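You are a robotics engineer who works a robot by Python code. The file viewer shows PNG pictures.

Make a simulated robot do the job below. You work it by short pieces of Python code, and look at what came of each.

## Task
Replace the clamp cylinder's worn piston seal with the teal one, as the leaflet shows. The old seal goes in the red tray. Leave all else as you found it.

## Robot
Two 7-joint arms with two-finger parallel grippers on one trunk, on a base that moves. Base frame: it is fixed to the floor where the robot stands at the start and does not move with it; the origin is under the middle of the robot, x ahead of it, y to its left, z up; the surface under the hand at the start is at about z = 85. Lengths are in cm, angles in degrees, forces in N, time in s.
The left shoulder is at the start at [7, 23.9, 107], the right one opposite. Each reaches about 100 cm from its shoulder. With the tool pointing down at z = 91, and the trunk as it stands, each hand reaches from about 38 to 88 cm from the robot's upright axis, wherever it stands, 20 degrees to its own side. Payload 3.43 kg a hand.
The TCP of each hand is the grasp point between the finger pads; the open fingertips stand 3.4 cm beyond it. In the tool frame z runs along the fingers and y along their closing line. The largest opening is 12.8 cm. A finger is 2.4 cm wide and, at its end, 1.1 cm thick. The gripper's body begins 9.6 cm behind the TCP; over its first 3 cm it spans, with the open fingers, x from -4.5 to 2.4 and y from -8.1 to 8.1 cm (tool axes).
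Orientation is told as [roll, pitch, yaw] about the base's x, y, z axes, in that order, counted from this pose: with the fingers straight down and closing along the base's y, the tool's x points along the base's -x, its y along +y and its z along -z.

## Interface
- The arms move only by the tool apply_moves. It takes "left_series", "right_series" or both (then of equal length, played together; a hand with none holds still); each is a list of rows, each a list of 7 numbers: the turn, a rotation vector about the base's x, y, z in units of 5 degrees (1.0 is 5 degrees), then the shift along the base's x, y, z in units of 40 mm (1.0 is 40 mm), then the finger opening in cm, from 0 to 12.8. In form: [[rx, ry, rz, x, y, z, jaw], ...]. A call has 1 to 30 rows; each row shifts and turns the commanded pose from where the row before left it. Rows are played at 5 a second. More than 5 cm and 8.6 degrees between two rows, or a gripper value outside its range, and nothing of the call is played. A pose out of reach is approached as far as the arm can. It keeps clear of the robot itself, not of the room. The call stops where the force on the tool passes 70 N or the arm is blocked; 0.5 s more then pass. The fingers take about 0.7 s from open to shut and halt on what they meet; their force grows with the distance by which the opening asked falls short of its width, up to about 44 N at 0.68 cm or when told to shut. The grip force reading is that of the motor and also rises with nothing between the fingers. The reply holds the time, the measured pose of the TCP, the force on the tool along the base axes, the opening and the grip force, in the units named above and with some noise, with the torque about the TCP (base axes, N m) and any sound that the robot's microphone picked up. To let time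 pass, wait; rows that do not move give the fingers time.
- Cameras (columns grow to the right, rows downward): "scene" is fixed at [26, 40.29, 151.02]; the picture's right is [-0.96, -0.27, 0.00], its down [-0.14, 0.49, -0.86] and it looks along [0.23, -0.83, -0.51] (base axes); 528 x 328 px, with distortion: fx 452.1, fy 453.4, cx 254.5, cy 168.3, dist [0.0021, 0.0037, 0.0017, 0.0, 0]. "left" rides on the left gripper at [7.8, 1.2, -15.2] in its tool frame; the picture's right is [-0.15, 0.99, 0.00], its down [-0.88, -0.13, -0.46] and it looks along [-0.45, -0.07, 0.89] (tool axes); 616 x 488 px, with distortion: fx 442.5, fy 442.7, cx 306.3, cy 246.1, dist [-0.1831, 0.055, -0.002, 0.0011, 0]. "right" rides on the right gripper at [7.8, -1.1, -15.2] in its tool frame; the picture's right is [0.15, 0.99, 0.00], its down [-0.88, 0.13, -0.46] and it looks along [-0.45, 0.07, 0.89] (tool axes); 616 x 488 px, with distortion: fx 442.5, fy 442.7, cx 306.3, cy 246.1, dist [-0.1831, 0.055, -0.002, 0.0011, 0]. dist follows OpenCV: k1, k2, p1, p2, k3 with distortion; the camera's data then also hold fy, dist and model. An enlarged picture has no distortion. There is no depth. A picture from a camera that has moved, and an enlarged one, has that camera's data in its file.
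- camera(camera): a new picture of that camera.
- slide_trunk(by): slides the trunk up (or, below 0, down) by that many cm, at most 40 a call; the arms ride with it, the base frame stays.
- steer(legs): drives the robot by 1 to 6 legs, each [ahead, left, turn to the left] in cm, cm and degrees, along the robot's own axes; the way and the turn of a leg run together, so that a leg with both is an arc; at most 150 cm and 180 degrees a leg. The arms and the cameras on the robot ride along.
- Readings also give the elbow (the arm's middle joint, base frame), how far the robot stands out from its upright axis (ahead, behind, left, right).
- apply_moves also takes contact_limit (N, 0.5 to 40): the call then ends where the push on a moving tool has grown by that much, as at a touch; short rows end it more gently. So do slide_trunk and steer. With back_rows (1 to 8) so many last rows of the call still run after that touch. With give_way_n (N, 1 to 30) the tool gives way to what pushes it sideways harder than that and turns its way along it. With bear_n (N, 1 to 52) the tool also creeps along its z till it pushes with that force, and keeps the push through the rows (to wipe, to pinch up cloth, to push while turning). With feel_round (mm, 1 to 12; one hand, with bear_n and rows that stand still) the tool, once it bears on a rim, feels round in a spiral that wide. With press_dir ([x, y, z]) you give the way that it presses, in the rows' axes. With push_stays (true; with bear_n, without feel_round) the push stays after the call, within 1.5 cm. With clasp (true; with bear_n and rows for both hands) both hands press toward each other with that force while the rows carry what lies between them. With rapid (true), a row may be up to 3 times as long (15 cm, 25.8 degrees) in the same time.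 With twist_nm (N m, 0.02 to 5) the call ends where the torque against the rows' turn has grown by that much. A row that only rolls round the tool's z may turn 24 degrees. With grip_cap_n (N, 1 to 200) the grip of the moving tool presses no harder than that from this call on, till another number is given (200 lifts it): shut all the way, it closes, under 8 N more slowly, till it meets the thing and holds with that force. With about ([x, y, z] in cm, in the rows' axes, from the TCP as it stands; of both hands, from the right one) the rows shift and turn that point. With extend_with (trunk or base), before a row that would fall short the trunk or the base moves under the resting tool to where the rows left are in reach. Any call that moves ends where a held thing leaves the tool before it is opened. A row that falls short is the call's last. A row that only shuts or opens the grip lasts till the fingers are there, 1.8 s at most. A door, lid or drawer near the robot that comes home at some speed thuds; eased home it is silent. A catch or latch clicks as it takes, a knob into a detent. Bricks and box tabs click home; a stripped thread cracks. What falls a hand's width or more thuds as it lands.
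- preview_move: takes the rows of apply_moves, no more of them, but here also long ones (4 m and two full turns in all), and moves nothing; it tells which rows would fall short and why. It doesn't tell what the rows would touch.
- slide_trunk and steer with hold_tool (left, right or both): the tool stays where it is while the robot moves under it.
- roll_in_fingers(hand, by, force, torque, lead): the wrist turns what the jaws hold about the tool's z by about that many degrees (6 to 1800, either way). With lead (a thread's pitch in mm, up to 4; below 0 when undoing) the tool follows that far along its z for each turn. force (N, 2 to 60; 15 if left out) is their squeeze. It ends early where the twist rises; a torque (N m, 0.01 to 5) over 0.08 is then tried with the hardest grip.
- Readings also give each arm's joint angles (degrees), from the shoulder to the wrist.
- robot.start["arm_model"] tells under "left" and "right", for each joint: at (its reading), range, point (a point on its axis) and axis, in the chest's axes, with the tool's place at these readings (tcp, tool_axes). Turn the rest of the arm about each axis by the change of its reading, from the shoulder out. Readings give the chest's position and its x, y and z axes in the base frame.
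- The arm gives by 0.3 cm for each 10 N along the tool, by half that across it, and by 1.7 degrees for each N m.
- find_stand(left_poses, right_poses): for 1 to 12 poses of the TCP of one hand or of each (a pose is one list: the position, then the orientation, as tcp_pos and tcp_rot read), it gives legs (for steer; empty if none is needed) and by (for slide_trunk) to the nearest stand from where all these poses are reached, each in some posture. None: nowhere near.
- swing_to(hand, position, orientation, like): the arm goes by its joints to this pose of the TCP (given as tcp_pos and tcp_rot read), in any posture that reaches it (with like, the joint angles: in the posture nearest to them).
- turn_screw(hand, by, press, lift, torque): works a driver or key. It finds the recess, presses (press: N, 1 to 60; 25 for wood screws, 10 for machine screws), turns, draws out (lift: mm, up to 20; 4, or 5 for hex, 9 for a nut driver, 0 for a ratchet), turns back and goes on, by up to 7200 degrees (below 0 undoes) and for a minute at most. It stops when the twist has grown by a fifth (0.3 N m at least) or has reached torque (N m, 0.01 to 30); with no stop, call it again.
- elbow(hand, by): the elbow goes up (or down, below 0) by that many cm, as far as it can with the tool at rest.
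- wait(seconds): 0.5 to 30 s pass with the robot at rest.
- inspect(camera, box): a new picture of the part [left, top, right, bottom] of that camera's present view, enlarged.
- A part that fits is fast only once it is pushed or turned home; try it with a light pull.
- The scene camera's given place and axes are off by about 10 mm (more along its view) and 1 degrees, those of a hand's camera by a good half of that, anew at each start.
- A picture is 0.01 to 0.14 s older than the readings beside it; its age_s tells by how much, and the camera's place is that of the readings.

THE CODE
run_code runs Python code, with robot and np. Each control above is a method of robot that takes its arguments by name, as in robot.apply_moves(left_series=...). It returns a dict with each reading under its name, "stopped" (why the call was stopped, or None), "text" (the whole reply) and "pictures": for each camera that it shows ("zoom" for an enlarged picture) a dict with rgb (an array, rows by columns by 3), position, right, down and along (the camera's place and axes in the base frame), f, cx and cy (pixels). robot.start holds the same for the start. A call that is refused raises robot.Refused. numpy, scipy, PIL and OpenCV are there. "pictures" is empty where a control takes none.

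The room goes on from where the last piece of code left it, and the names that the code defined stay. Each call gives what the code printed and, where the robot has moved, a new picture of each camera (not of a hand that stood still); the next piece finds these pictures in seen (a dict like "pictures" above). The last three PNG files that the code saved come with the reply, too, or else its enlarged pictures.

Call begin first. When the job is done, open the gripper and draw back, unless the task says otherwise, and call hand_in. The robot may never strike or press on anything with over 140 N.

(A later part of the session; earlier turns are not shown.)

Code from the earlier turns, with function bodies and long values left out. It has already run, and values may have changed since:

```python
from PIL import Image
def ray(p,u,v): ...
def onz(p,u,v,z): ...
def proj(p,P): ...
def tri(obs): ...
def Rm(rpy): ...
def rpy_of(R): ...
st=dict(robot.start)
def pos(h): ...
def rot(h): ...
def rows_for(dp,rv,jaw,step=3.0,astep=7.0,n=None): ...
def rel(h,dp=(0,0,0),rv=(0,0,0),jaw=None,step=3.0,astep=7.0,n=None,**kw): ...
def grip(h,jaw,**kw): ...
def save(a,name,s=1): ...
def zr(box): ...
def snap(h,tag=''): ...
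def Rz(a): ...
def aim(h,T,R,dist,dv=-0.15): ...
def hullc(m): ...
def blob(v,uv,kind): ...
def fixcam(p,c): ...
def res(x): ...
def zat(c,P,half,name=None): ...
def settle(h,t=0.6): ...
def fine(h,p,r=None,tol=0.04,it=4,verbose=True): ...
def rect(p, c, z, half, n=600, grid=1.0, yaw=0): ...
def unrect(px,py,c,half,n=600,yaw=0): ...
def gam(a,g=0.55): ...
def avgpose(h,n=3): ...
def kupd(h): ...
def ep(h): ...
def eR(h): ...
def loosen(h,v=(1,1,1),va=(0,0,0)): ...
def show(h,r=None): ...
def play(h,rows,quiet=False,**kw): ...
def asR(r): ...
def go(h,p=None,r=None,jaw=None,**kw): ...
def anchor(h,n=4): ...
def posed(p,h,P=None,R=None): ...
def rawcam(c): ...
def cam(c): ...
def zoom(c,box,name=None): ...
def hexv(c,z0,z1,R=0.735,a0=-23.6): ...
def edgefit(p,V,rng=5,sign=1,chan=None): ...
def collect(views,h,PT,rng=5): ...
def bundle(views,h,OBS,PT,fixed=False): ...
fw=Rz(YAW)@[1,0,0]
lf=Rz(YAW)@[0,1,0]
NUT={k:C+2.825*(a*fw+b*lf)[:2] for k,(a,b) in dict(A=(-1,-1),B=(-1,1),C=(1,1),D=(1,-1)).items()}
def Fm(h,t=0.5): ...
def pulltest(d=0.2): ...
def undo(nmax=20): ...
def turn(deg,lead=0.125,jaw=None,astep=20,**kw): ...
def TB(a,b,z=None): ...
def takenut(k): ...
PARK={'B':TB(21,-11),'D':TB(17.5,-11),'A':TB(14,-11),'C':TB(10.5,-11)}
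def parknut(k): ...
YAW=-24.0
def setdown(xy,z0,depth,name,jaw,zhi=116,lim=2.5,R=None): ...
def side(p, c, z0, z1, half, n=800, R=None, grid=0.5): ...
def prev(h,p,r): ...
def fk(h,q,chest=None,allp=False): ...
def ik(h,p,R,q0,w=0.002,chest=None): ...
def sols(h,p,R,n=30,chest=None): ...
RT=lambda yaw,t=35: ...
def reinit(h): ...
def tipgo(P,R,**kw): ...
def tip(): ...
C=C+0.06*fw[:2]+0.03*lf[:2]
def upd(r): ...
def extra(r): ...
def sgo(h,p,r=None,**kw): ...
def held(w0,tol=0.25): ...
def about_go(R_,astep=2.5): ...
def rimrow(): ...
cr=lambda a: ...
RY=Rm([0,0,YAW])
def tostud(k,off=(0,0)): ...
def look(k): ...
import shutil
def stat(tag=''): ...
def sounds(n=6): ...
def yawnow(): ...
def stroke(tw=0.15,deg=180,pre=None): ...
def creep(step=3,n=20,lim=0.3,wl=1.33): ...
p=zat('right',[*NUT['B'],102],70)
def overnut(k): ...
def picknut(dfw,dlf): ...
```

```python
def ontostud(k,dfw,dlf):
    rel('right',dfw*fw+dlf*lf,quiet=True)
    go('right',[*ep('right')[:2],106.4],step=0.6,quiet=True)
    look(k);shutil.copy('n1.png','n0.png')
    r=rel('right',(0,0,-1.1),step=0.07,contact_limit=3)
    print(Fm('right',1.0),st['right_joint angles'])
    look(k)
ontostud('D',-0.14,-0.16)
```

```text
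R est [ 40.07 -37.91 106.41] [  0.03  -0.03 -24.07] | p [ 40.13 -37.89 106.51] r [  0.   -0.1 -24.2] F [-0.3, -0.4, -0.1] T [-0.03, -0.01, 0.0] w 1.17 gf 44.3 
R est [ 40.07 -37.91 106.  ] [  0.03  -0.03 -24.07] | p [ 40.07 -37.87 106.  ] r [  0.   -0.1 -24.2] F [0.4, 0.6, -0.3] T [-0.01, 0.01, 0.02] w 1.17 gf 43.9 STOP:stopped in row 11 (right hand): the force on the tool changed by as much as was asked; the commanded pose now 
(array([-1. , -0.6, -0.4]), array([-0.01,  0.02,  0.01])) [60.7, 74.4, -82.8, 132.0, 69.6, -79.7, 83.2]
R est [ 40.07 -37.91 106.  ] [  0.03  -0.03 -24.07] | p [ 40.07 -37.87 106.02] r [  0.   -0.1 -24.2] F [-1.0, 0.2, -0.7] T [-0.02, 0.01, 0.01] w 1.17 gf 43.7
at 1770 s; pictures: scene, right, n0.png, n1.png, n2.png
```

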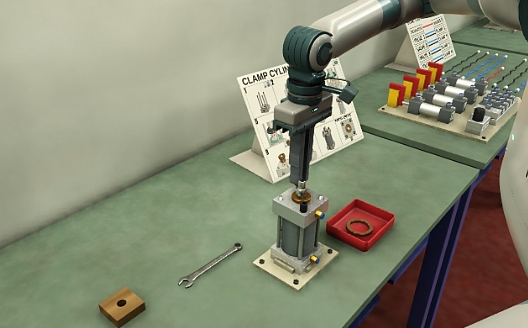

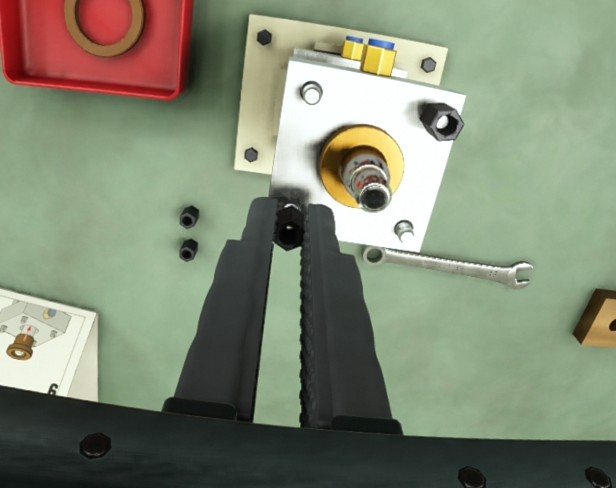

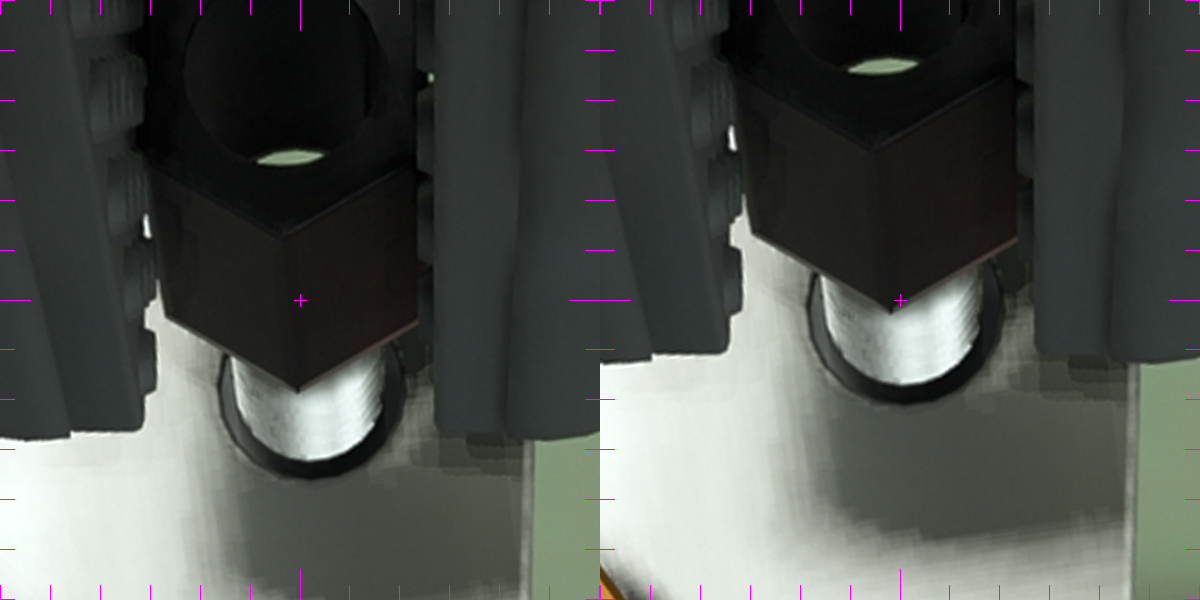

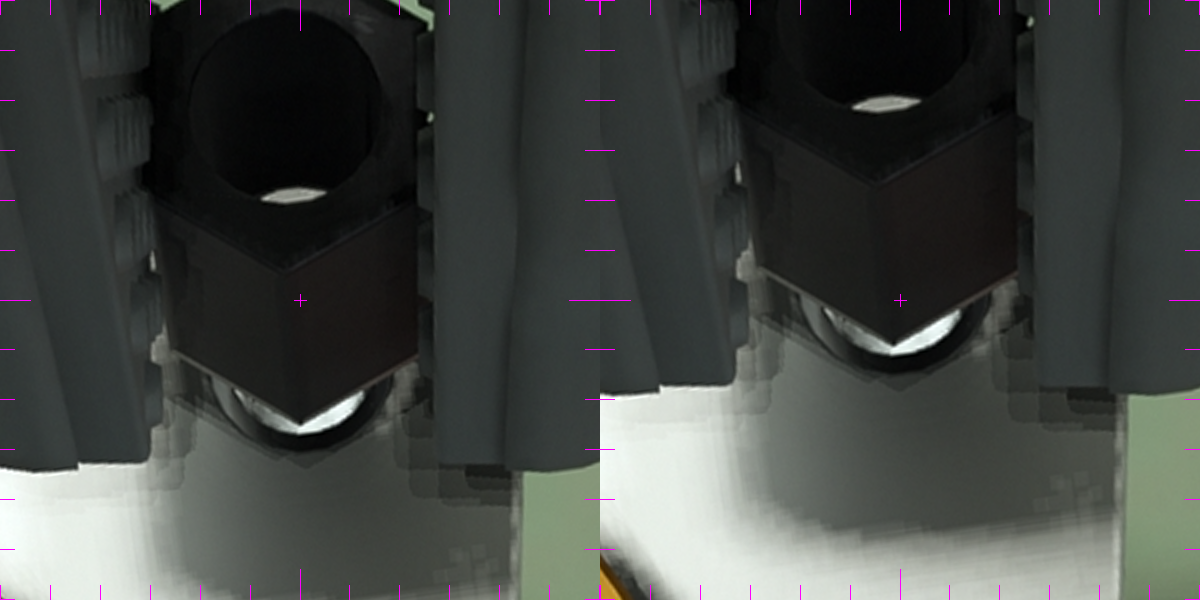

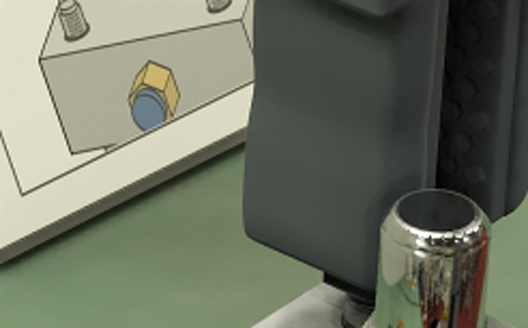

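```python
rel('right',(0,0,0.1),quiet=True)
rel('right',0.12*fw,quiet=True)
r=play('right',[[0,0,0,0,0,0,0]]*3,bear_n=4,feel_round=2.5)
stat('felt')
look('D')
```

```text
>> the right tool went since the first touch: [-0.23, 0.11, -0.41] | stopped in row 3 (right hand): it sank and bears again, or is held from two sides; the commanded pose is now the measured one
R est [ 40.06 -37.78 105.63] [  0.05  -0.04 -24.08] | p [ 40.06 -37.78 105.63] r [  0.2  -0.1 -24.2] F [2.5, -0.3, -0.7] T [-0.06, 0.01, 0.01] w 1.17 gf 44.0 STOP:stopped in row 3 (right hand): it sank and bears again, or is held from two sides; the commanded pose is now t
felt est [ 40.06 -37.78 105.63] yaw -24 p [ 40.06 -37.78 105.63] F [ 2.1  0.2 -0.3] T [-0.01 -0.04  0.01] w 1.17 j4 131.9 
R est [ 40.06 -37.78 105.63] [  0.05  -0.04 -24.08] | p [ 40.06 -37.78 105.63] r [  0.2   0.  -24.2] F [0.7, -0.2, 0.2] T [-0.01, -0.05, -0.03] w 1.17 gf 43.9
at 1781 s; pictures: scene, right, n1.png, n2.png
```

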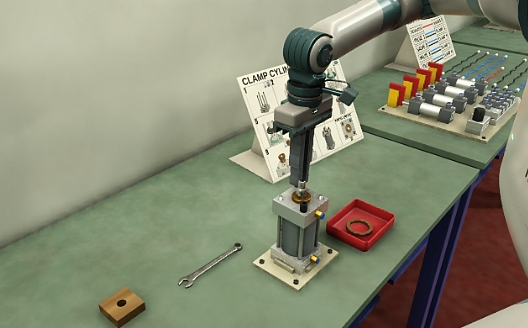

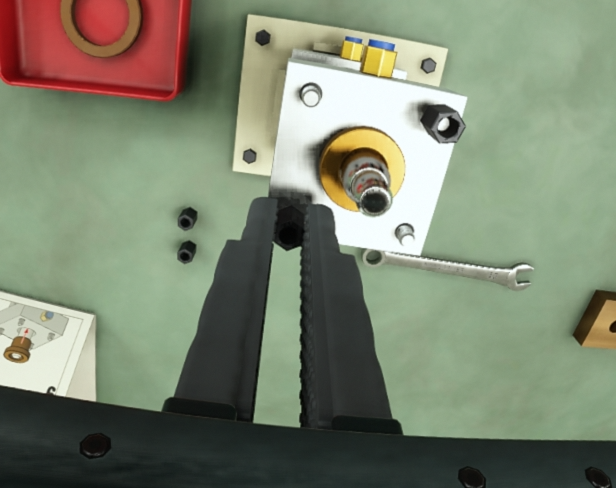

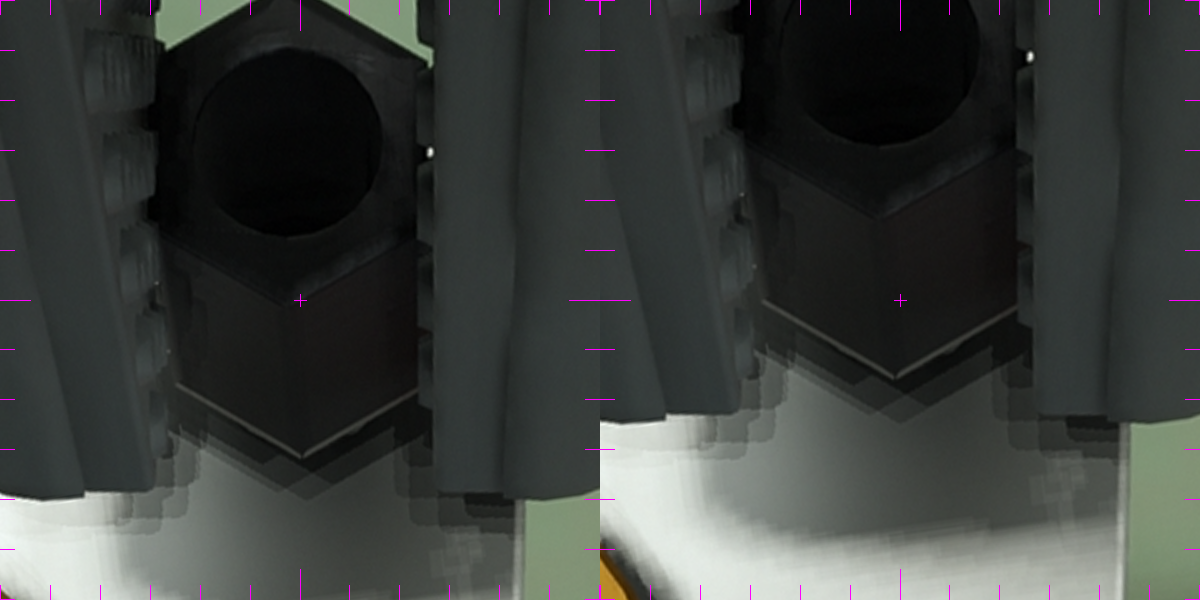

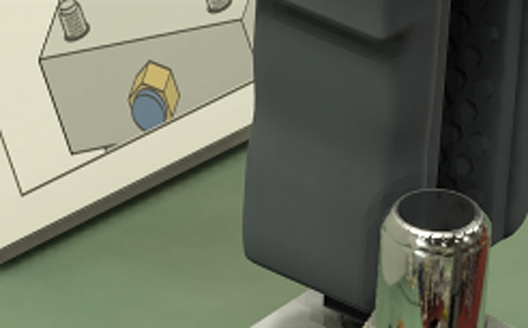

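```python
def startthread():
    rel('right',(0,0,-0.1),quiet=True);stat('press')
    r=turn(180,lead=0,astep=15);stat('back');sounds(2)
    r=turn(-180,astep=15,twist_nm=0.25);print(r['stopped']);stat('fwd');sounds(2)
    rel('right',(0,0,0.28),quiet=True);F,T=stat('pull')
    rel('right',(0,0,-0.28),quiet=True);stat('down')
    return F[2]<-3
ok=startthread();print(ok)
def stroke2(deg=180):
    grip('right',2.3,quiet=True)
    turn(deg,lead=0,astep=22)
    grip('right',0,quiet=True)
    w=st['right_grip_width'];y0=yawnow()
    r=turn(-deg,astep=15)
    F,T=Fm('right',0.5)
    print('w',w,'turned %.0f'%(yawnow()-y0),'est',ep('right'),'p',pos('right'),'F',F,'T',T,'w',st['right_grip_width'],(r['stopped'] or '')[:70]);sounds(4)
    return T[2]>0.1 or st['right_grip_width']>1.27 or r['stopped']
if ok:
    for i in range(7):
        if stroke2(): break
zat('scene',[*NUT['D'],101.0],18,'n2.png')
```

```text
press est [ 40.06 -37.78 105.53] yaw -24 p [ 40.06 -37.78 105.63] F [ 1.5 -0.1 -0.9] T [ 0.03 -0.03  0.01] w 1.17 j4 131.9 
back est [ 40.03 -37.75 105.5 ] yaw 156 p [ 40.   -37.7  105.57] F [0.3 0.6 3.2] T [ 0.02 -0.03  0.  ] w 1.18 j4 131.6 
None
fwd est [ 40.06 -37.77 105.43] yaw -24 p [ 40.26 -37.91 105.43] F [ 5.5 -1.   1.9] T [-0.02 -0.15 -0.02] w 1.18 j4 131.8 
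pull est [ 40.07 -37.79 105.69] yaw -24 p [ 40.21 -37.91 105.45] F [ 4.4  1.1 -5. ] T [-0.12 -0.16  0.01] w 1.18 j4 131.9 
down est [ 40.07 -37.79 105.41] yaw -24 p [ 40.22 -37.92 105.44] F [5.1 0.3 2.2] T [-0.09 -0.08  0.03] w 1.18 j4 131.8 
True
w 1.19 turned -180 est [ 40.08 -37.84 105.35] p [ 40.18 -37.91 105.32] F [ 5.7 -2.3  2.5] T [-0.22 -0.1   0.01] w 1.19 
w 1.19 turned -180 est [ 40.1  -37.88 105.25] p [ 40.31 -37.92 105.24] F [ 4.4 -0.9  1.2] T [ 0.01 -0.17  0.02] w 1.19 
w 1.19 turned -180 est [ 40.08 -37.86 105.15] p [ 40.26 -37.85 105.15] F [ 6.1 -1.4 -0.1] T [-0.17 -0.21  0.02] w 1.19 
w 1.2 turned -180 est [ 40.08 -37.86 105.07] p [ 40.24 -37.91 104.89] F [ 4.3 -0.9  0.8] T [ 0.06 -0.26  0.01] w 1.2 
w 1.19 turned -180 est [ 40.09 -37.87 104.96] p [ 40.17 -37.84 104.93] F [ 5.8 -0.3  0.5] T [-0.2  -0.13  0.01] w 1.19 
w 1.2 turned -180 est [ 40.08 -37.87 104.86] p [ 40.28 -37.97 104.78] F [ 6.  -1.2  1.6] T [-0.18 -0.24  0.02] w 1.2 
w 1.18 turned -180 est [ 40.07 -37.87 104.78] p [ 40.15 -37.92 104.66] F [5.1 0.2 1.8] T [-0.04  0.02  0.08] w 1.19
at 1849 s; pictures: scene, right, n2.png
```

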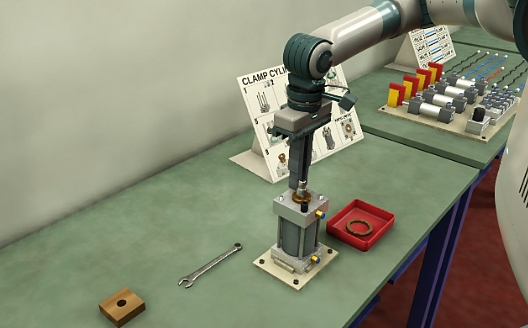

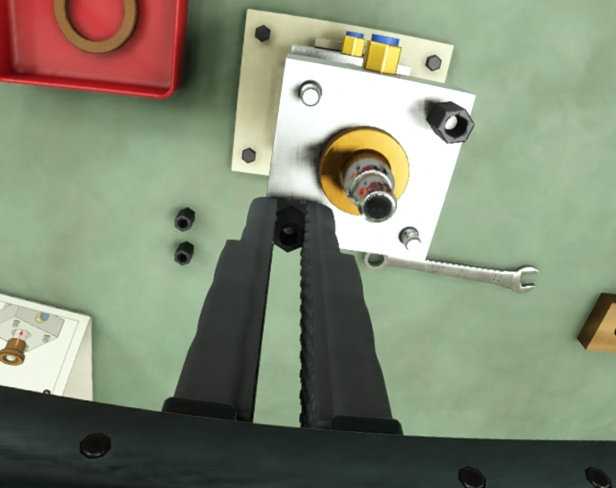

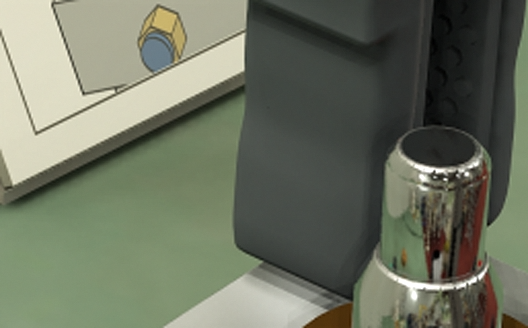

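```python
def regrip(dp=(0,0,0),deg=180,z=105.05):
    grip('right',2.3,quiet=True)
    d=np.array(dp,float);d[2]=z-0.5*(pos('right')[2]+ep('right')[2])
    rel('right',d,quiet=True)
    turn(deg,lead=0,astep=22)
    grip('right',0,quiet=True);stat('regrip')
regrip((0.12,-0.04,0))
creep(step=8,n=28,lim=0.3,wl=1.29)
```

```text
regrip est [ 40.17 -37.9  105.07] yaw 156 p [ 40.01 -37.83 104.82] F [-0.4  1.7  0.3] T [0.07 0.03 0.08] w 1.18 j4 132.1 
cmd 147.9 meas 148.1 F [-0.7  3.3 -0.1] T [0.09 0.   0.09] w 1.18
cmd 139.9 meas 140.0 F [ 0.1  2.2 -0.6] T [ 0.08 -0.01  0.11] w 1.19
cmd 132.0 meas 131.9 F [2.4 3.4 0. ] T [0.13 0.05 0.12] w 1.19
cmd 124.0 meas 124.2 F [ 1.2  5.4 -0.4] T [0.23 0.06 0.1 ] w 1.19
cmd 116.0 meas 116.8 F [1.3 4.1 0.6] T [ 0.13 -0.11  0.33] w 1.21
at 1862 s; pictures: scene, right
```

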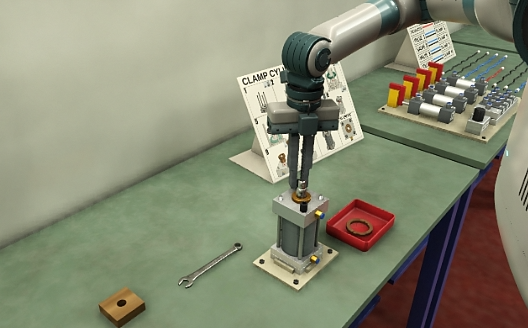

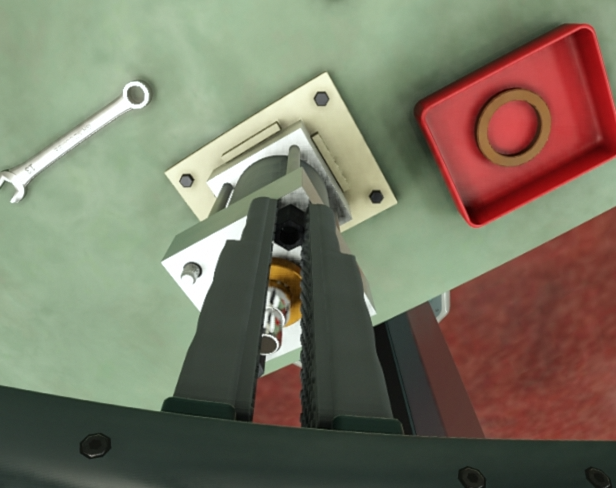

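```python
stat('hold')
creep(step=2,n=6,lim=0.5,wl=1.29)
```

```text
hold est [ 40.17 -37.9  105.07] yaw 116 p [ 40.05 -37.86 104.82] F [ 1.   3.7 -0.9] T [ 0.13 -0.08  0.35] w 1.21 j4 132.2 
cmd 114.0 meas 114.4 F [0.3 4.6 0.4] T [ 0.14 -0.11  0.35] w 1.25
cmd 112.0 meas 112.4 F [1.9 2.1 0.5] T [0.04 0.   0.32] w 1.25
cmd 110.0 meas 110.3 F [ 1.6  2.9 -0.1] T [ 0.05 -0.2   0.24] w 1.27
cmd 108.0 meas 108.3 F [-0.5  1.5  0.4] T [ 0.11 -0.12  0.26] w 1.29
cmd 106.0 meas 106.3 F [ 1.7  2.6 -0.5] T [ 0.1  -0.04  0.25] w 1.3
at 1869 s; pictures: scene, right
```

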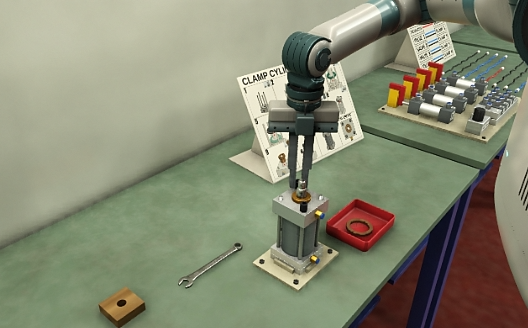

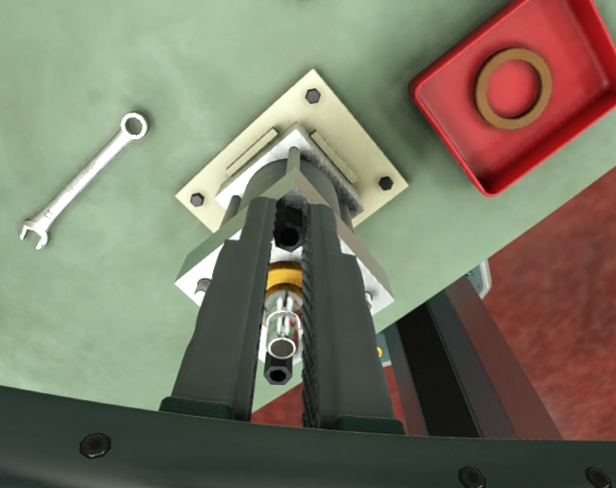

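```python
def leave(k):
    grip('right',2.3,quiet=True)
    rel('right',(0,0,3.2),step=1,quiet=True)
    go('right',[*NUT[k],108.2],RY,quiet=True);anchor('right',2)
    p=zat('right',[*NUT[k],102],70)
    Image.fromarray(gam(rect(p,NUT[k],102.65,1.5,grid=0.25,yaw=YAW))).save('n0.png')
    sgo('right',[*NUT[k],113],RY,quiet=True)
leave('D')
overnut('A')
zat('scene',[*C,101.5],28,'n2.png')
```

```text
R est [ 40.17 -37.85 108.1 ] [ -0.13   0.17 -24.04] | p [ 40.11 -37.74 108.03] r [ -0.2   0.4 -24. ] F [0.3, 0.3, -0.2] T [0.0, -0.03, 0.01] w 2.32 gf 0.0 
R est [ 47.03 -49.94  93.99] [ -0.04   0.09 -24.04] | p [ 46.91 -49.96  93.99] r [ -0.1   0.3 -24.1] F [-0.4, -0.1, 0.2] T [0.0, 0.0, 0.0] w 2.64 gf 0.0 
R est [ 47.05 -49.93  91.19] [  0.   0. -24.] | p [ 46.99 -50.03  91.09] r [ -0.1   0.3 -24.1] F [0.5, 0.1, 0.2] T [0.01, 0.0, 0.0] w 2.64 gf 0.1
at 1885 s; pictures: scene, right, n0.png, n1.png, n2.png
```

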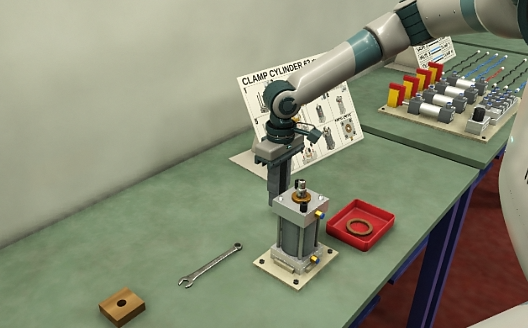

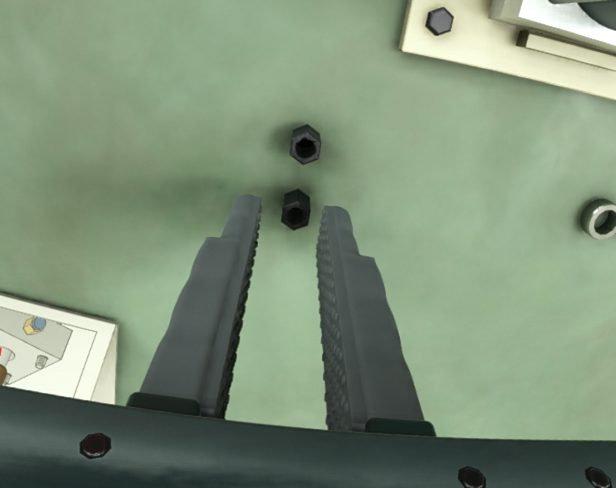

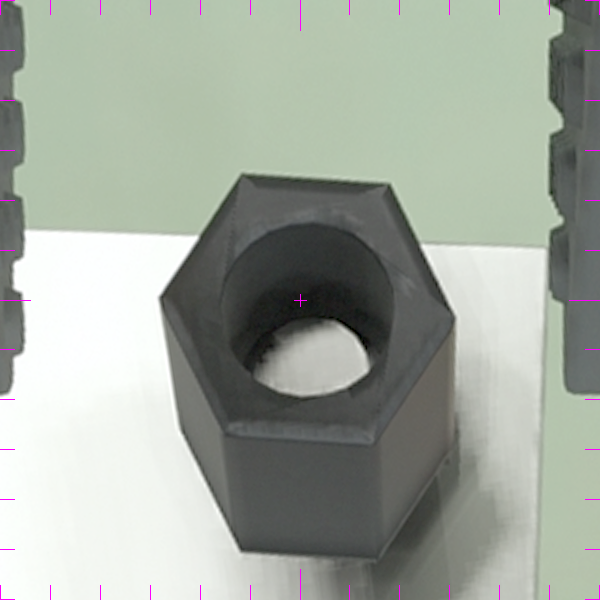

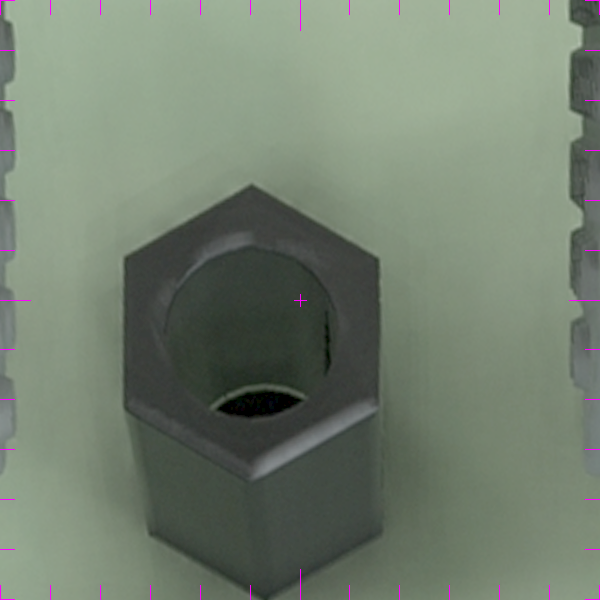

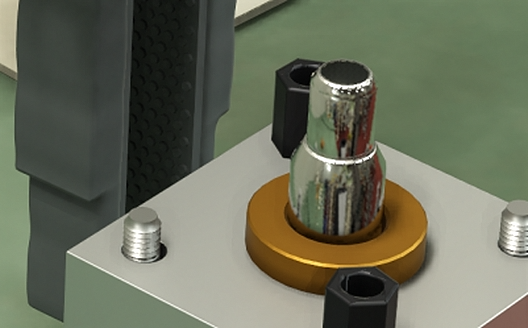

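```python
picknut(-0.15,0.24)
tostud('A',(0,0))
print(st['right_joint angles'])
```

```text
R est [ 46.99 -49.67  92.33] [ -0.04   0.   -24.  ] | p [ 46.91 -49.67  92.18] r [ -0.3   0.  -24. ] F [0.1, -0.9, -0.7] T [-0.01, 0.0, 0.0] w 1.21 gf 44.1 
R est [ 35.08 -35.54 108.02] [  0.02   0.06 -24.04] | p [ 35.09 -35.49 108.23] r [  0.1   0.2 -24.1] F [0.3, -0.3, 0.0] T [-0.02, -0.02, -0.02] w 1.21 gf 44.2 
R est [ 35.08 -35.54 108.02] [  0.02   0.06 -24.04] | p [ 35.07 -35.47 108.18] r [  0.1   0.2 -24.1] F [-0.6, 0.7, -0.7] T [0.03, 0.02, 0.02] w 1.21 gf 43.6 
[53.2, 76.0, -74.2, 142.0, 69.0, -84.4, 89.9]
at 1899 s; pictures: scene, right, n0.png, n1.png, n2.png
```

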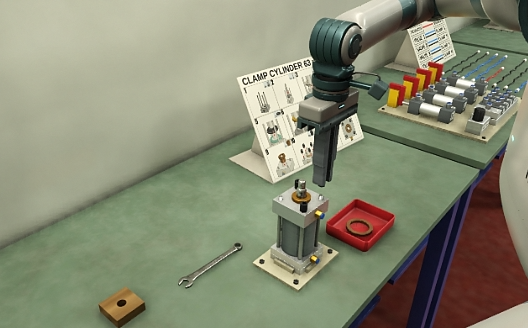

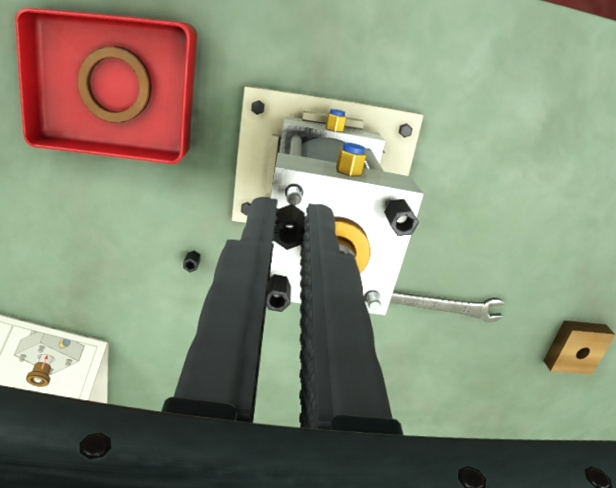

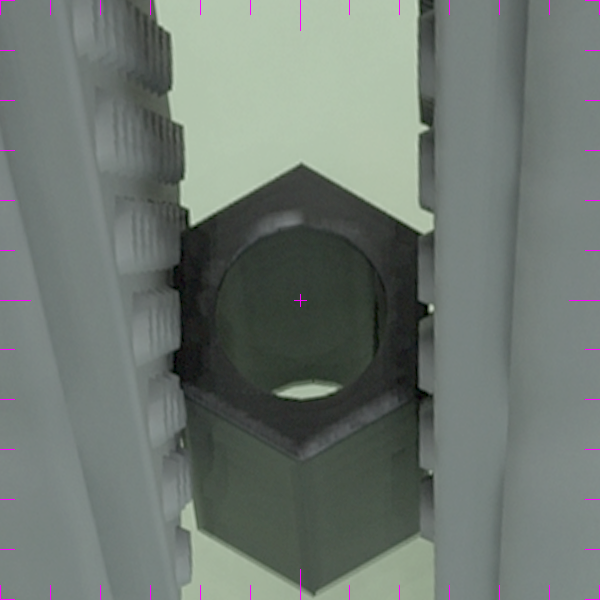

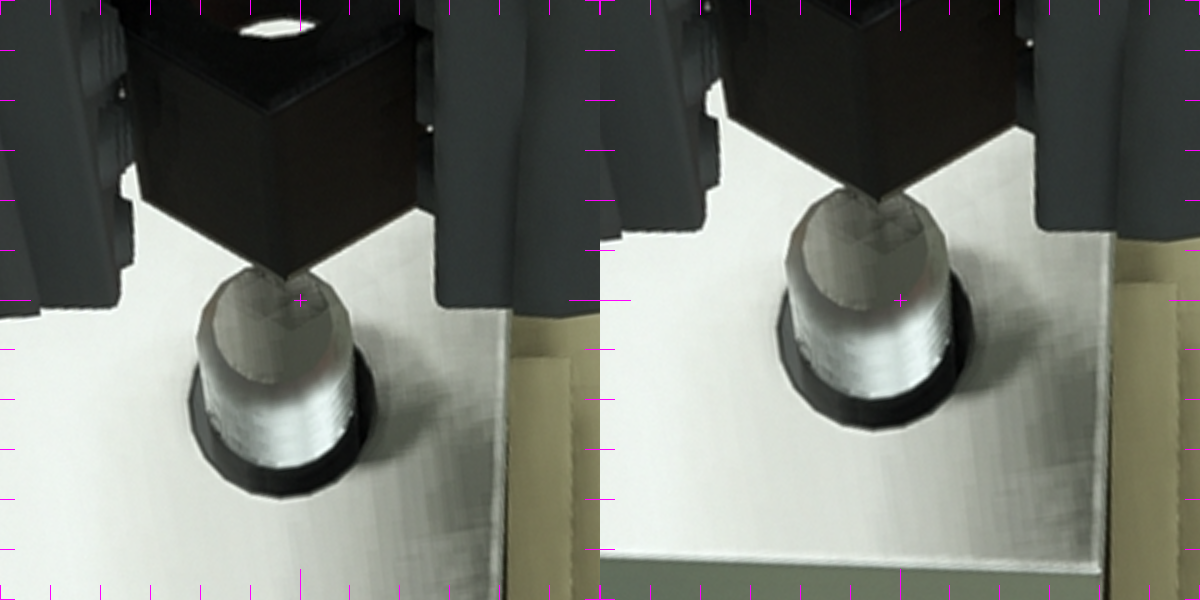

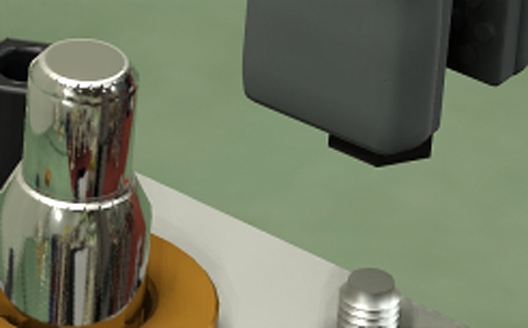

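```python
ontostud('A',0.02,0.14)
if pos('right')[2]>105.8:
    r=play('right',[[0,0,0,0,0,0,0]]*3,bear_n=4,feel_round=2.5)
    stat('felt');look('A')
```

```text
R est [ 35.16 -35.42 106.41] [  0.02   0.06 -24.04] | p [ 35.2  -35.39 106.51] r [  0.1   0.2 -24.1] F [-0.4, 0.6, 0.1] T [0.0, 0.01, -0.01] w 1.21 gf 43.9 
R est [ 35.17 -35.42 105.87] [  0.02   0.06 -24.04] | p [ 35.3  -35.55 105.87] r [  0.1   0.2 -24.1] F [0.1, -0.1, 0.6] T [-0.01, -0.01, -0.01] w 1.21 gf 43.5 STOP:stopped in row 9 (right hand): the force on the tool changed by as much as was asked; the commanded pose now l
(array([-0.6,  0.1,  0.5]), array([0.01, 0.  , 0.01])) [54.2, 75.3, -78.4, 140.7, 66.4, -82.3, 90.2]
R est [ 35.17 -35.42 105.87] [  0.02   0.06 -24.04] | p [ 35.31 -35.53 105.93] r [  0.1   0.2 -24.1] F [-0.4, 0.3, 0.4] T [0.03, -0.03, 0.0] w 1.21 gf 44.3 
  >> the right tool went since the first touch: [-0.28, 0.05, -0.41] | stopped in row 3 (right hand): it sank and bears again, or is held from two sides; the commanded pose is now the measured one
R est [ 34.94 -35.39 105.49] [  0.01   0.05 -24.04] | p [ 34.94 -35.39 105.49] r [ -0.1   0.  -24.1] F [0.0, -1.6, -1.2] T [-0.05, -0.01, -0.01] w 1.21 gf 43.9 STOP:stopped in row 3 (right hand): it sank and bears again, or is held from two sides; the commanded pose is now t
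felt est [ 34.94 -35.39 105.49] yaw -24 p [ 34.94 -35.4  105.49] F [ 0.4 -1.1 -1.2] T [-0.05  0.    0.03] w 1.21 j4 141.0 
R est [ 34.94 -35.39 105.49] [  0.01   0.05 -24.04] | p [ 34.94 -35.4  105.49] r [  0.    0.  -24.1] F [0.0, -1.7, -0.2] T [-0.04, -0.01, -0.01] w 1.21 gf 44.2
at 1915 s; pictures: scene, right, n0.png, n1.png, n2.png
```

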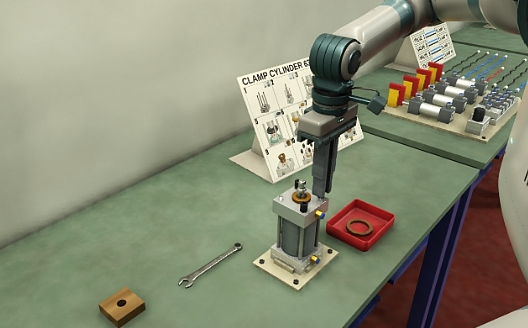

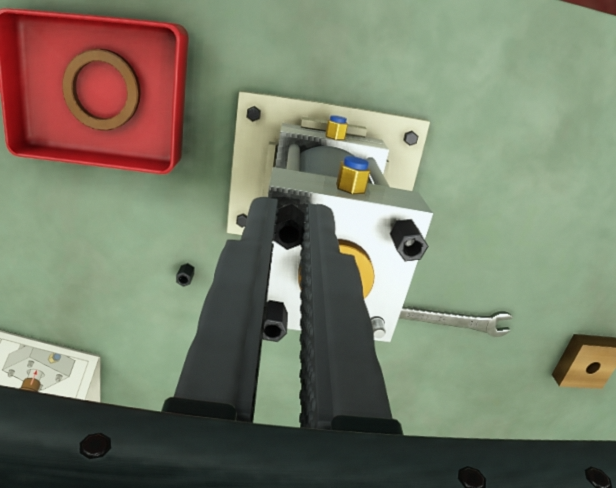

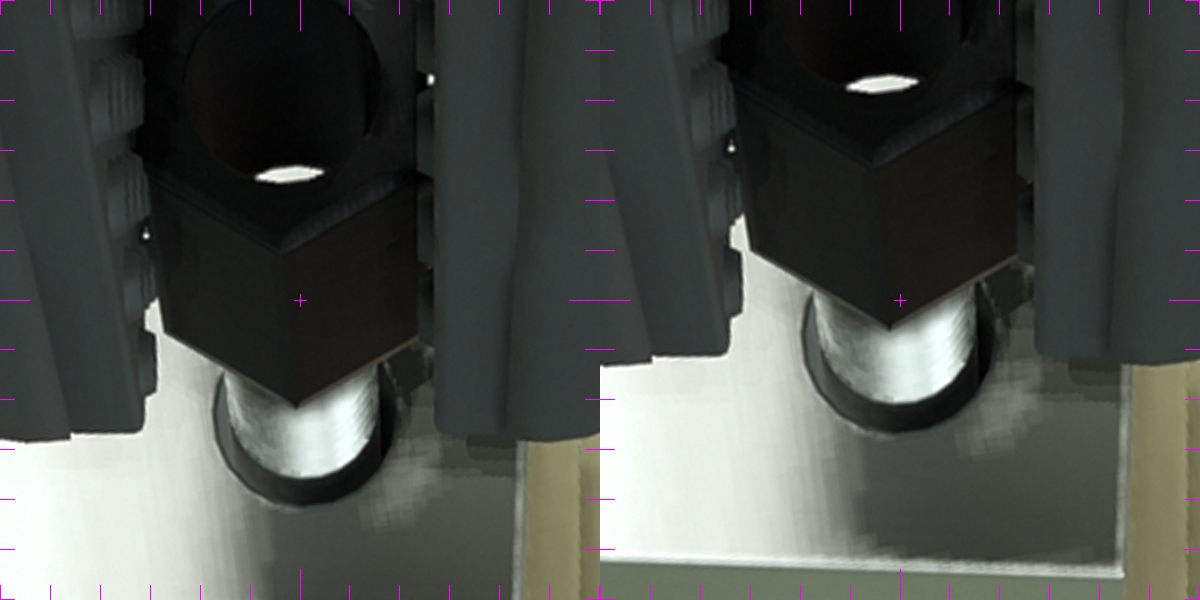

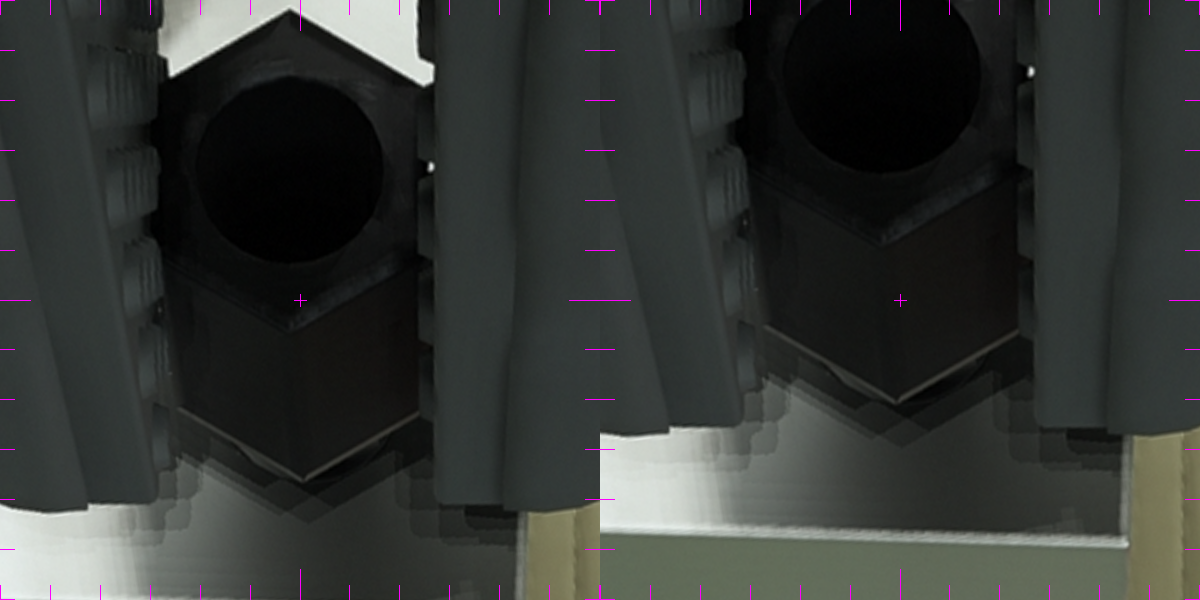

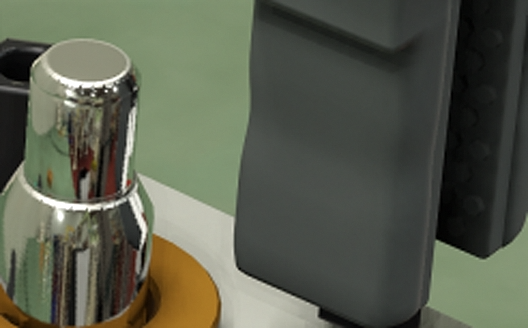

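```python
def stroke3(Fp,deg=180):
    grip('right',2.3,quiet=True)
    d=np.clip(0.010*np.array([Fp[0],Fp[1],0.]),-0.06,0.06)
    d[2]=max(0,105.12-0.5*(pos('right')[2]+ep('right')[2]))
    rel('right',d,quiet=True)
    turn(deg,lead=0,astep=22)
    grip('right',0,quiet=True)
    w=st['right_grip_width'];y0=yawnow();F0=np.array(st['right_contact_force'])
    r=turn(-deg,astep=15)
    F,T=Fm('right',0.5)
    print('w',w,'turned %.0f'%(yawnow()-y0),'est',ep('right'),'p',pos('right'),'F0',F0,'F',F,'T',T,'w',st['right_grip_width'],(r['stopped'] or '')[:70]);sounds(5)
    return (T[2]>0.1 or st['right_grip_width']>1.27 or r['stopped']),0.5*(F+F0)
def rundown(n=7):
    Fp=np.zeros(3)
    for i in range(n):
        s,Fp=stroke3(Fp)
        if s: break
ok=startthread();print(ok)
if ok: rundown(7)
zat('scene',[*NUT['A'],101.0],18,'n2.png')
```

```text
press est [ 34.94 -35.39 105.39] yaw -24 p [ 34.94 -35.4  105.49] F [ 0.  -1.5  2. ] T [-0.03  0.01 -0.02] w 1.21 j4 141.0 
back est [ 34.91 -35.43 105.42] yaw 156 p [ 34.83 -35.48 105.57] F [-1.7  0.2  2.5] T [-0.06  0.17  0.01] w 1.22 j4 140.6 
None
fwd est [ 34.99 -35.44 105.39] yaw -24 p [ 35.26 -35.54 105.49] F [ 2.6 -3.9 -0.4] T [ 0.   -0.15 -0.01] w 1.22 j4 140.7 
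pull est [ 34.99 -35.44 105.67] yaw -24 p [ 35.22 -35.52 105.5 ] F [ 3.9 -3.2 -5.3] T [-0.08 -0.2   0.  ] w 1.22 j4 141.0 
down est [ 35.   -35.45 105.39] yaw -24 p [ 35.15 -35.54 105.48] F [ 5.2 -1.9  2.8] T [-0.11 -0.18  0.  ] w 1.22 j4 141.0 
True
w 1.18 turned -180 est [ 35.04 -35.44 105.31] p [ 35.13 -35.44 105.16] F0 [-0.1 -2.3  0.2] F [ 2.6 -1.  -0.1] T [ 0.04 -0.03  0.01] w 1.18 
w 1.19 turned -180 est [ 35.02 -35.4  105.25] p [ 35.19 -35.46 105.33] F0 [-2.1 -1.8 -0.6] F [ 4.9 -2.1  4.9] T [-0.03 -0.06  0.  ] w 1.19 
w 1.19 turned -180 est [ 35.   -35.39 105.14] p [ 35.11 -35.42 105.16] F0 [-1.1 -2.   0. ] F [ 4.1 -3.   2.5] T [ 0.07 -0.18  0.  ] w 1.19 
w 1.22 turned -180 est [ 35.01 -35.41 105.03] p [ 35.18 -35.48 105.05] F0 [0.1 0.6 0.3] F [ 2.1 -0.4  3.3] T [0.   0.01 0.01] w 1.22 
w 1.19 turned -180 est [ 35.02 -35.42 105.05] p [ 34.98 -35.38 104.96] F0 [ 0.  -2.2 -0.4] F [-2.5  0.7  4.5] T [-0.03  0.17  0.01] w 1.19 
w 1.19 turned -180 est [ 34.99 -35.42 105.06] p [ 35.14 -35.51 105.02] F0 [ 0.1  1.5 -0.3] F [ 4.2 -0.9  2.1] T [-0.02  0.    0.03] w 1.19 
w 1.18 turned -180 est [ 35.03 -35.42 105.02] p [ 35.05 -35.48 104.97] F0 [ 0.  -0.8  3.7] F [-1.7 -0.4  3.3] T [-0.08 -0.02  0.01] w 1.18
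at 1984 s; pictures: scene, right, n2.png
```

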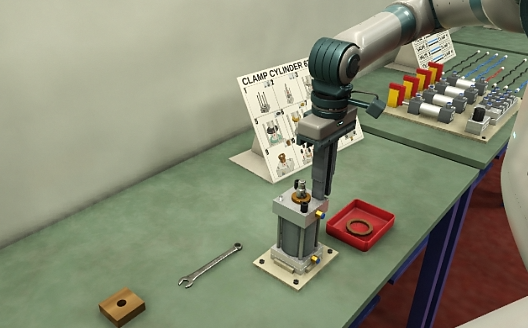

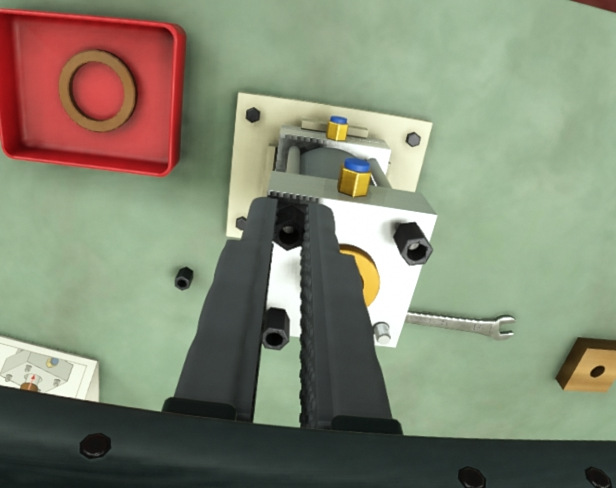

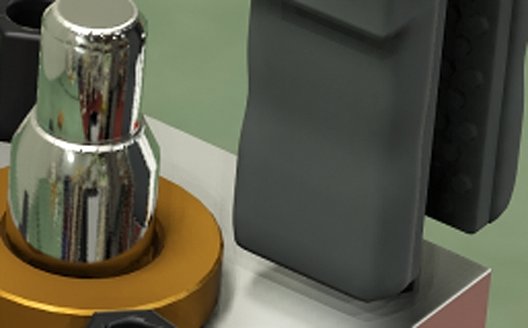

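```python
regrip()
creep(step=7,n=34,lim=0.28,wl=1.29)
```

```text
regrip est [ 35.04 -35.43 105.1 ] yaw 156 p [ 35.13 -35.52 104.94] F [-0.2 -0.7  2.6] T [-0.02 -0.06 -0.06] w 1.2 j4 139.8 
cmd 148.8 meas 149.0 F [ 1.2 -0.1 -0.3] T [-0.01 -0.05  0.02] w 1.2
cmd 141.8 meas 141.8 F [ 2.6  0.8 -1.3] T [-0.05 -0.03  0.05] w 1.2
cmd 134.9 meas 134.9 F [ 1.6 -3.4  2.6] T [-0.02 -0.03  0.07] w 1.2
cmd 127.9 meas 128.0 F [ 1.2 -0.9  2.9] T [-0.04 -0.04  0.05] w 1.2
cmd 120.9 meas 120.8 F [ 0.  -0.7  4.9] T [-0.03  0.    0.04] w 1.2
cmd 114.0 meas 114.2 F [ 0.3 -0.8  1.5] T [ 0.   -0.01  0.09] w 1.2
cmd 107.0 meas 107.0 F [ 2.1 -0.6  3.9] T [0.01 0.   0.06] w 1.2
cmd 100.0 meas 100.0 F [-3.4 -0.4 -0.1] T [-0.05 -0.01  0.09] w 1.2
cmd 93.0 meas 93.0 F [-2.2 -3.8  2.8] T [-0.09  0.01  0.05] w 1.21
cmd 86.0 meas 86.1 F [ 1.2 -2.5  2.5] T [-0.01  0.05  0.09] w 1.21
cmd 79.1 meas 79.0 F [-1.3 -1.9  0. ] T [0.01 0.05 0.14] w 1.21
cmd 72.1 meas 72.1 F [ 0.3 -2.9 -0.1] T [-0.12 -0.02  0.09] w 1.21
cmd 65.1 meas 65.2 F [-2.2 -4.7 -0.3] T [-0.07  0.01  0.1 ] w 1.21
cmd 58.1 meas 58.3 F [-2.5 -0.9  1.3] T [-0.04  0.06  0.2 ] w 1.25
cmd 51.1 meas 51.0 F [-2.9 -1.8 -0.5] T [0.   0.13 0.13] w 1.25
cmd 44.1 meas 44.5 F [-2.4 -4.1 -0.8] T [-0.04 -0.01  0.17] w 1.24
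cmd 37.1 meas 37.1 F [ 1.  -2.2  0.7] T [-0.01 -0.05  0.22] w 1.24
cmd 30.1 meas 30.3 F [ 0.6 -0.7  0.2] T [-0.03  0.07  0.14] w 1.29
cmd 23.1 meas 23.3 F [ 0.4 -0.2 -0.4] T [0.   0.02 0.15] w 1.34
at 2013 s; pictures: scene, right
```

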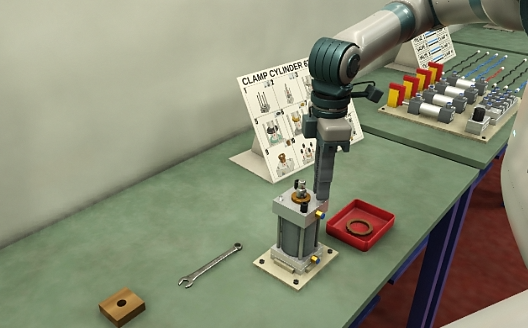

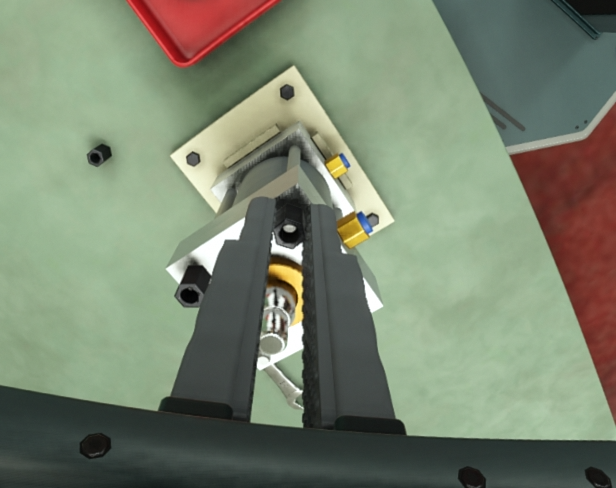

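```python
leave('A')
sgo('right',[*PARK['C'],113],RY,jaw=2.6,quiet=True)
overnut('C')
zat('scene',[*C,101.5],28,'n2.png')
```

```text
R est [ 35.09 -35.57 108.16] [  0.01   0.02 -24.12] | p [ 35.07 -35.7  107.97] r [  0.1   0.1 -24.3] F [-0.1, 0.1, -0.4] T [0.0, 0.0, -0.03] w 2.34 gf 0.2 
R est [ 43.86 -48.51  93.94] [  0.04  -0.01 -24.  ] | p [ 43.83 -48.62  93.81] r [  0.1   0.1 -24.1] F [0.1, 0.4, 0.4] T [-0.01, 0.03, 0.01] w 2.62 gf 0.1 
R est [ 43.86 -48.47  91.2 ] [  0.   0. -24.] | p [ 43.76 -48.38  91.19] r [  0.1   0.1 -24.1] F [0.3, 0.0, 0.5] T [-0.01, 0.01, 0.01] w 2.62 gf 0.0
at 2027 s; pictures: scene, right, n0.png, n1.png, n2.png
```

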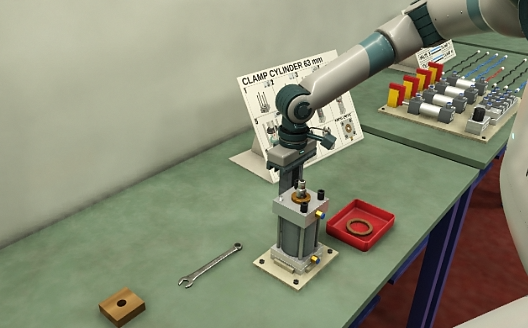

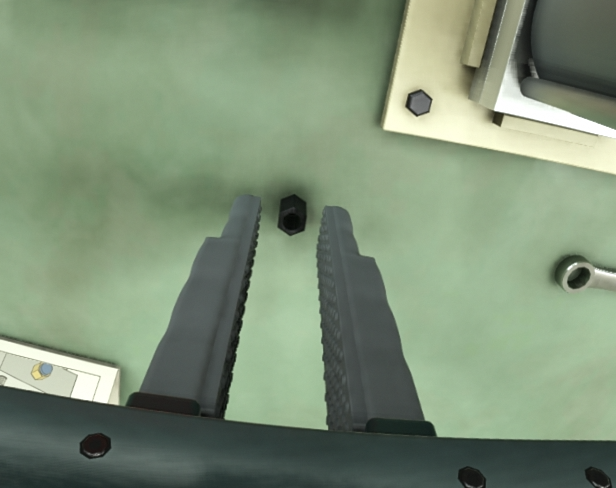

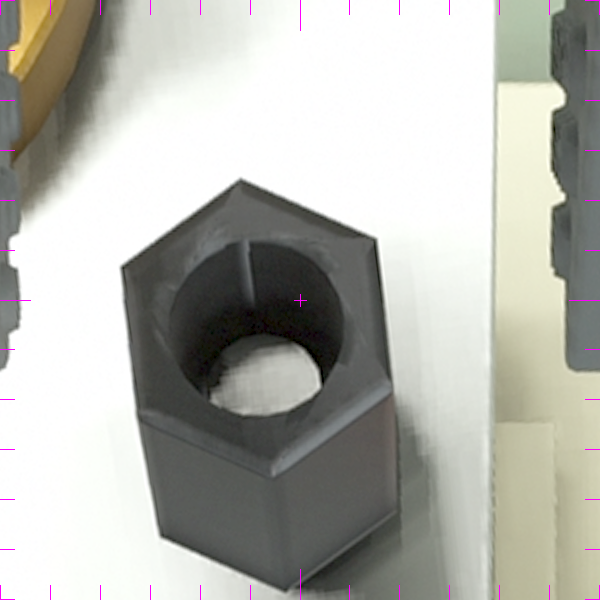

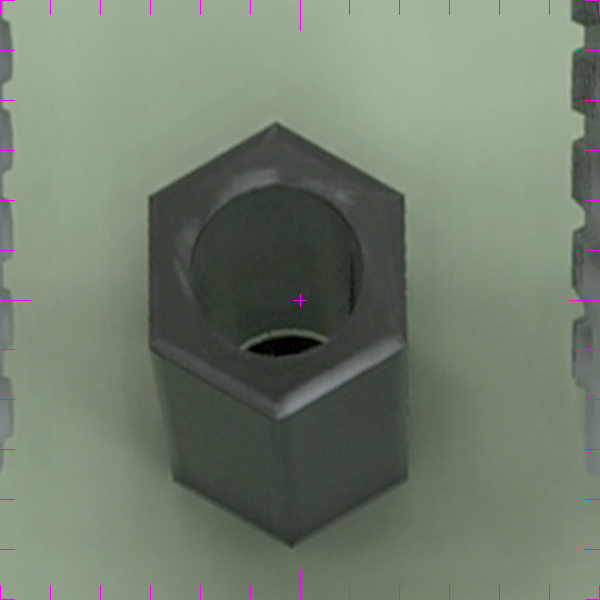

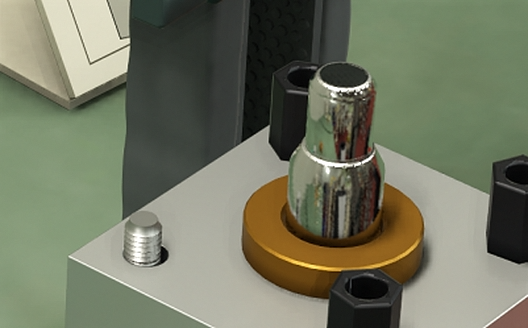

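```python
picknut(0.15,0.115)
tostud('C',(-0.05,0))
```

```text
R est [ 44.04 -48.42  92.33] [ -0.01   0.01 -24.01] | p [ 44.09 -48.43  92.16] r [  0.    0.2 -24.1] F [0.3, 0.6, 0.2] T [-0.04, 0.02, -0.02] w 1.16 gf 43.8 
R est [ 42.51 -32.73 108.  ] [ -0.01   0.02 -24.02] | p [ 42.52 -32.84 108.08] r [  0.    0.2 -24.1] F [0.1, -0.1, 0.3] T [0.0, 0.0, 0.0] w 1.16 gf 44.3 
R est [ 42.51 -32.73 108.  ] [ -0.01   0.02 -24.02] | p [ 42.5  -32.83 108.06] r [  0.    0.2 -24.1] F [0.8, -0.5, 0.1] T [-0.01, 0.02, 0.0] w 1.16 gf 43.9
at 2040 s; pictures: scene, right, n0.png, n1.png, n2.png
```

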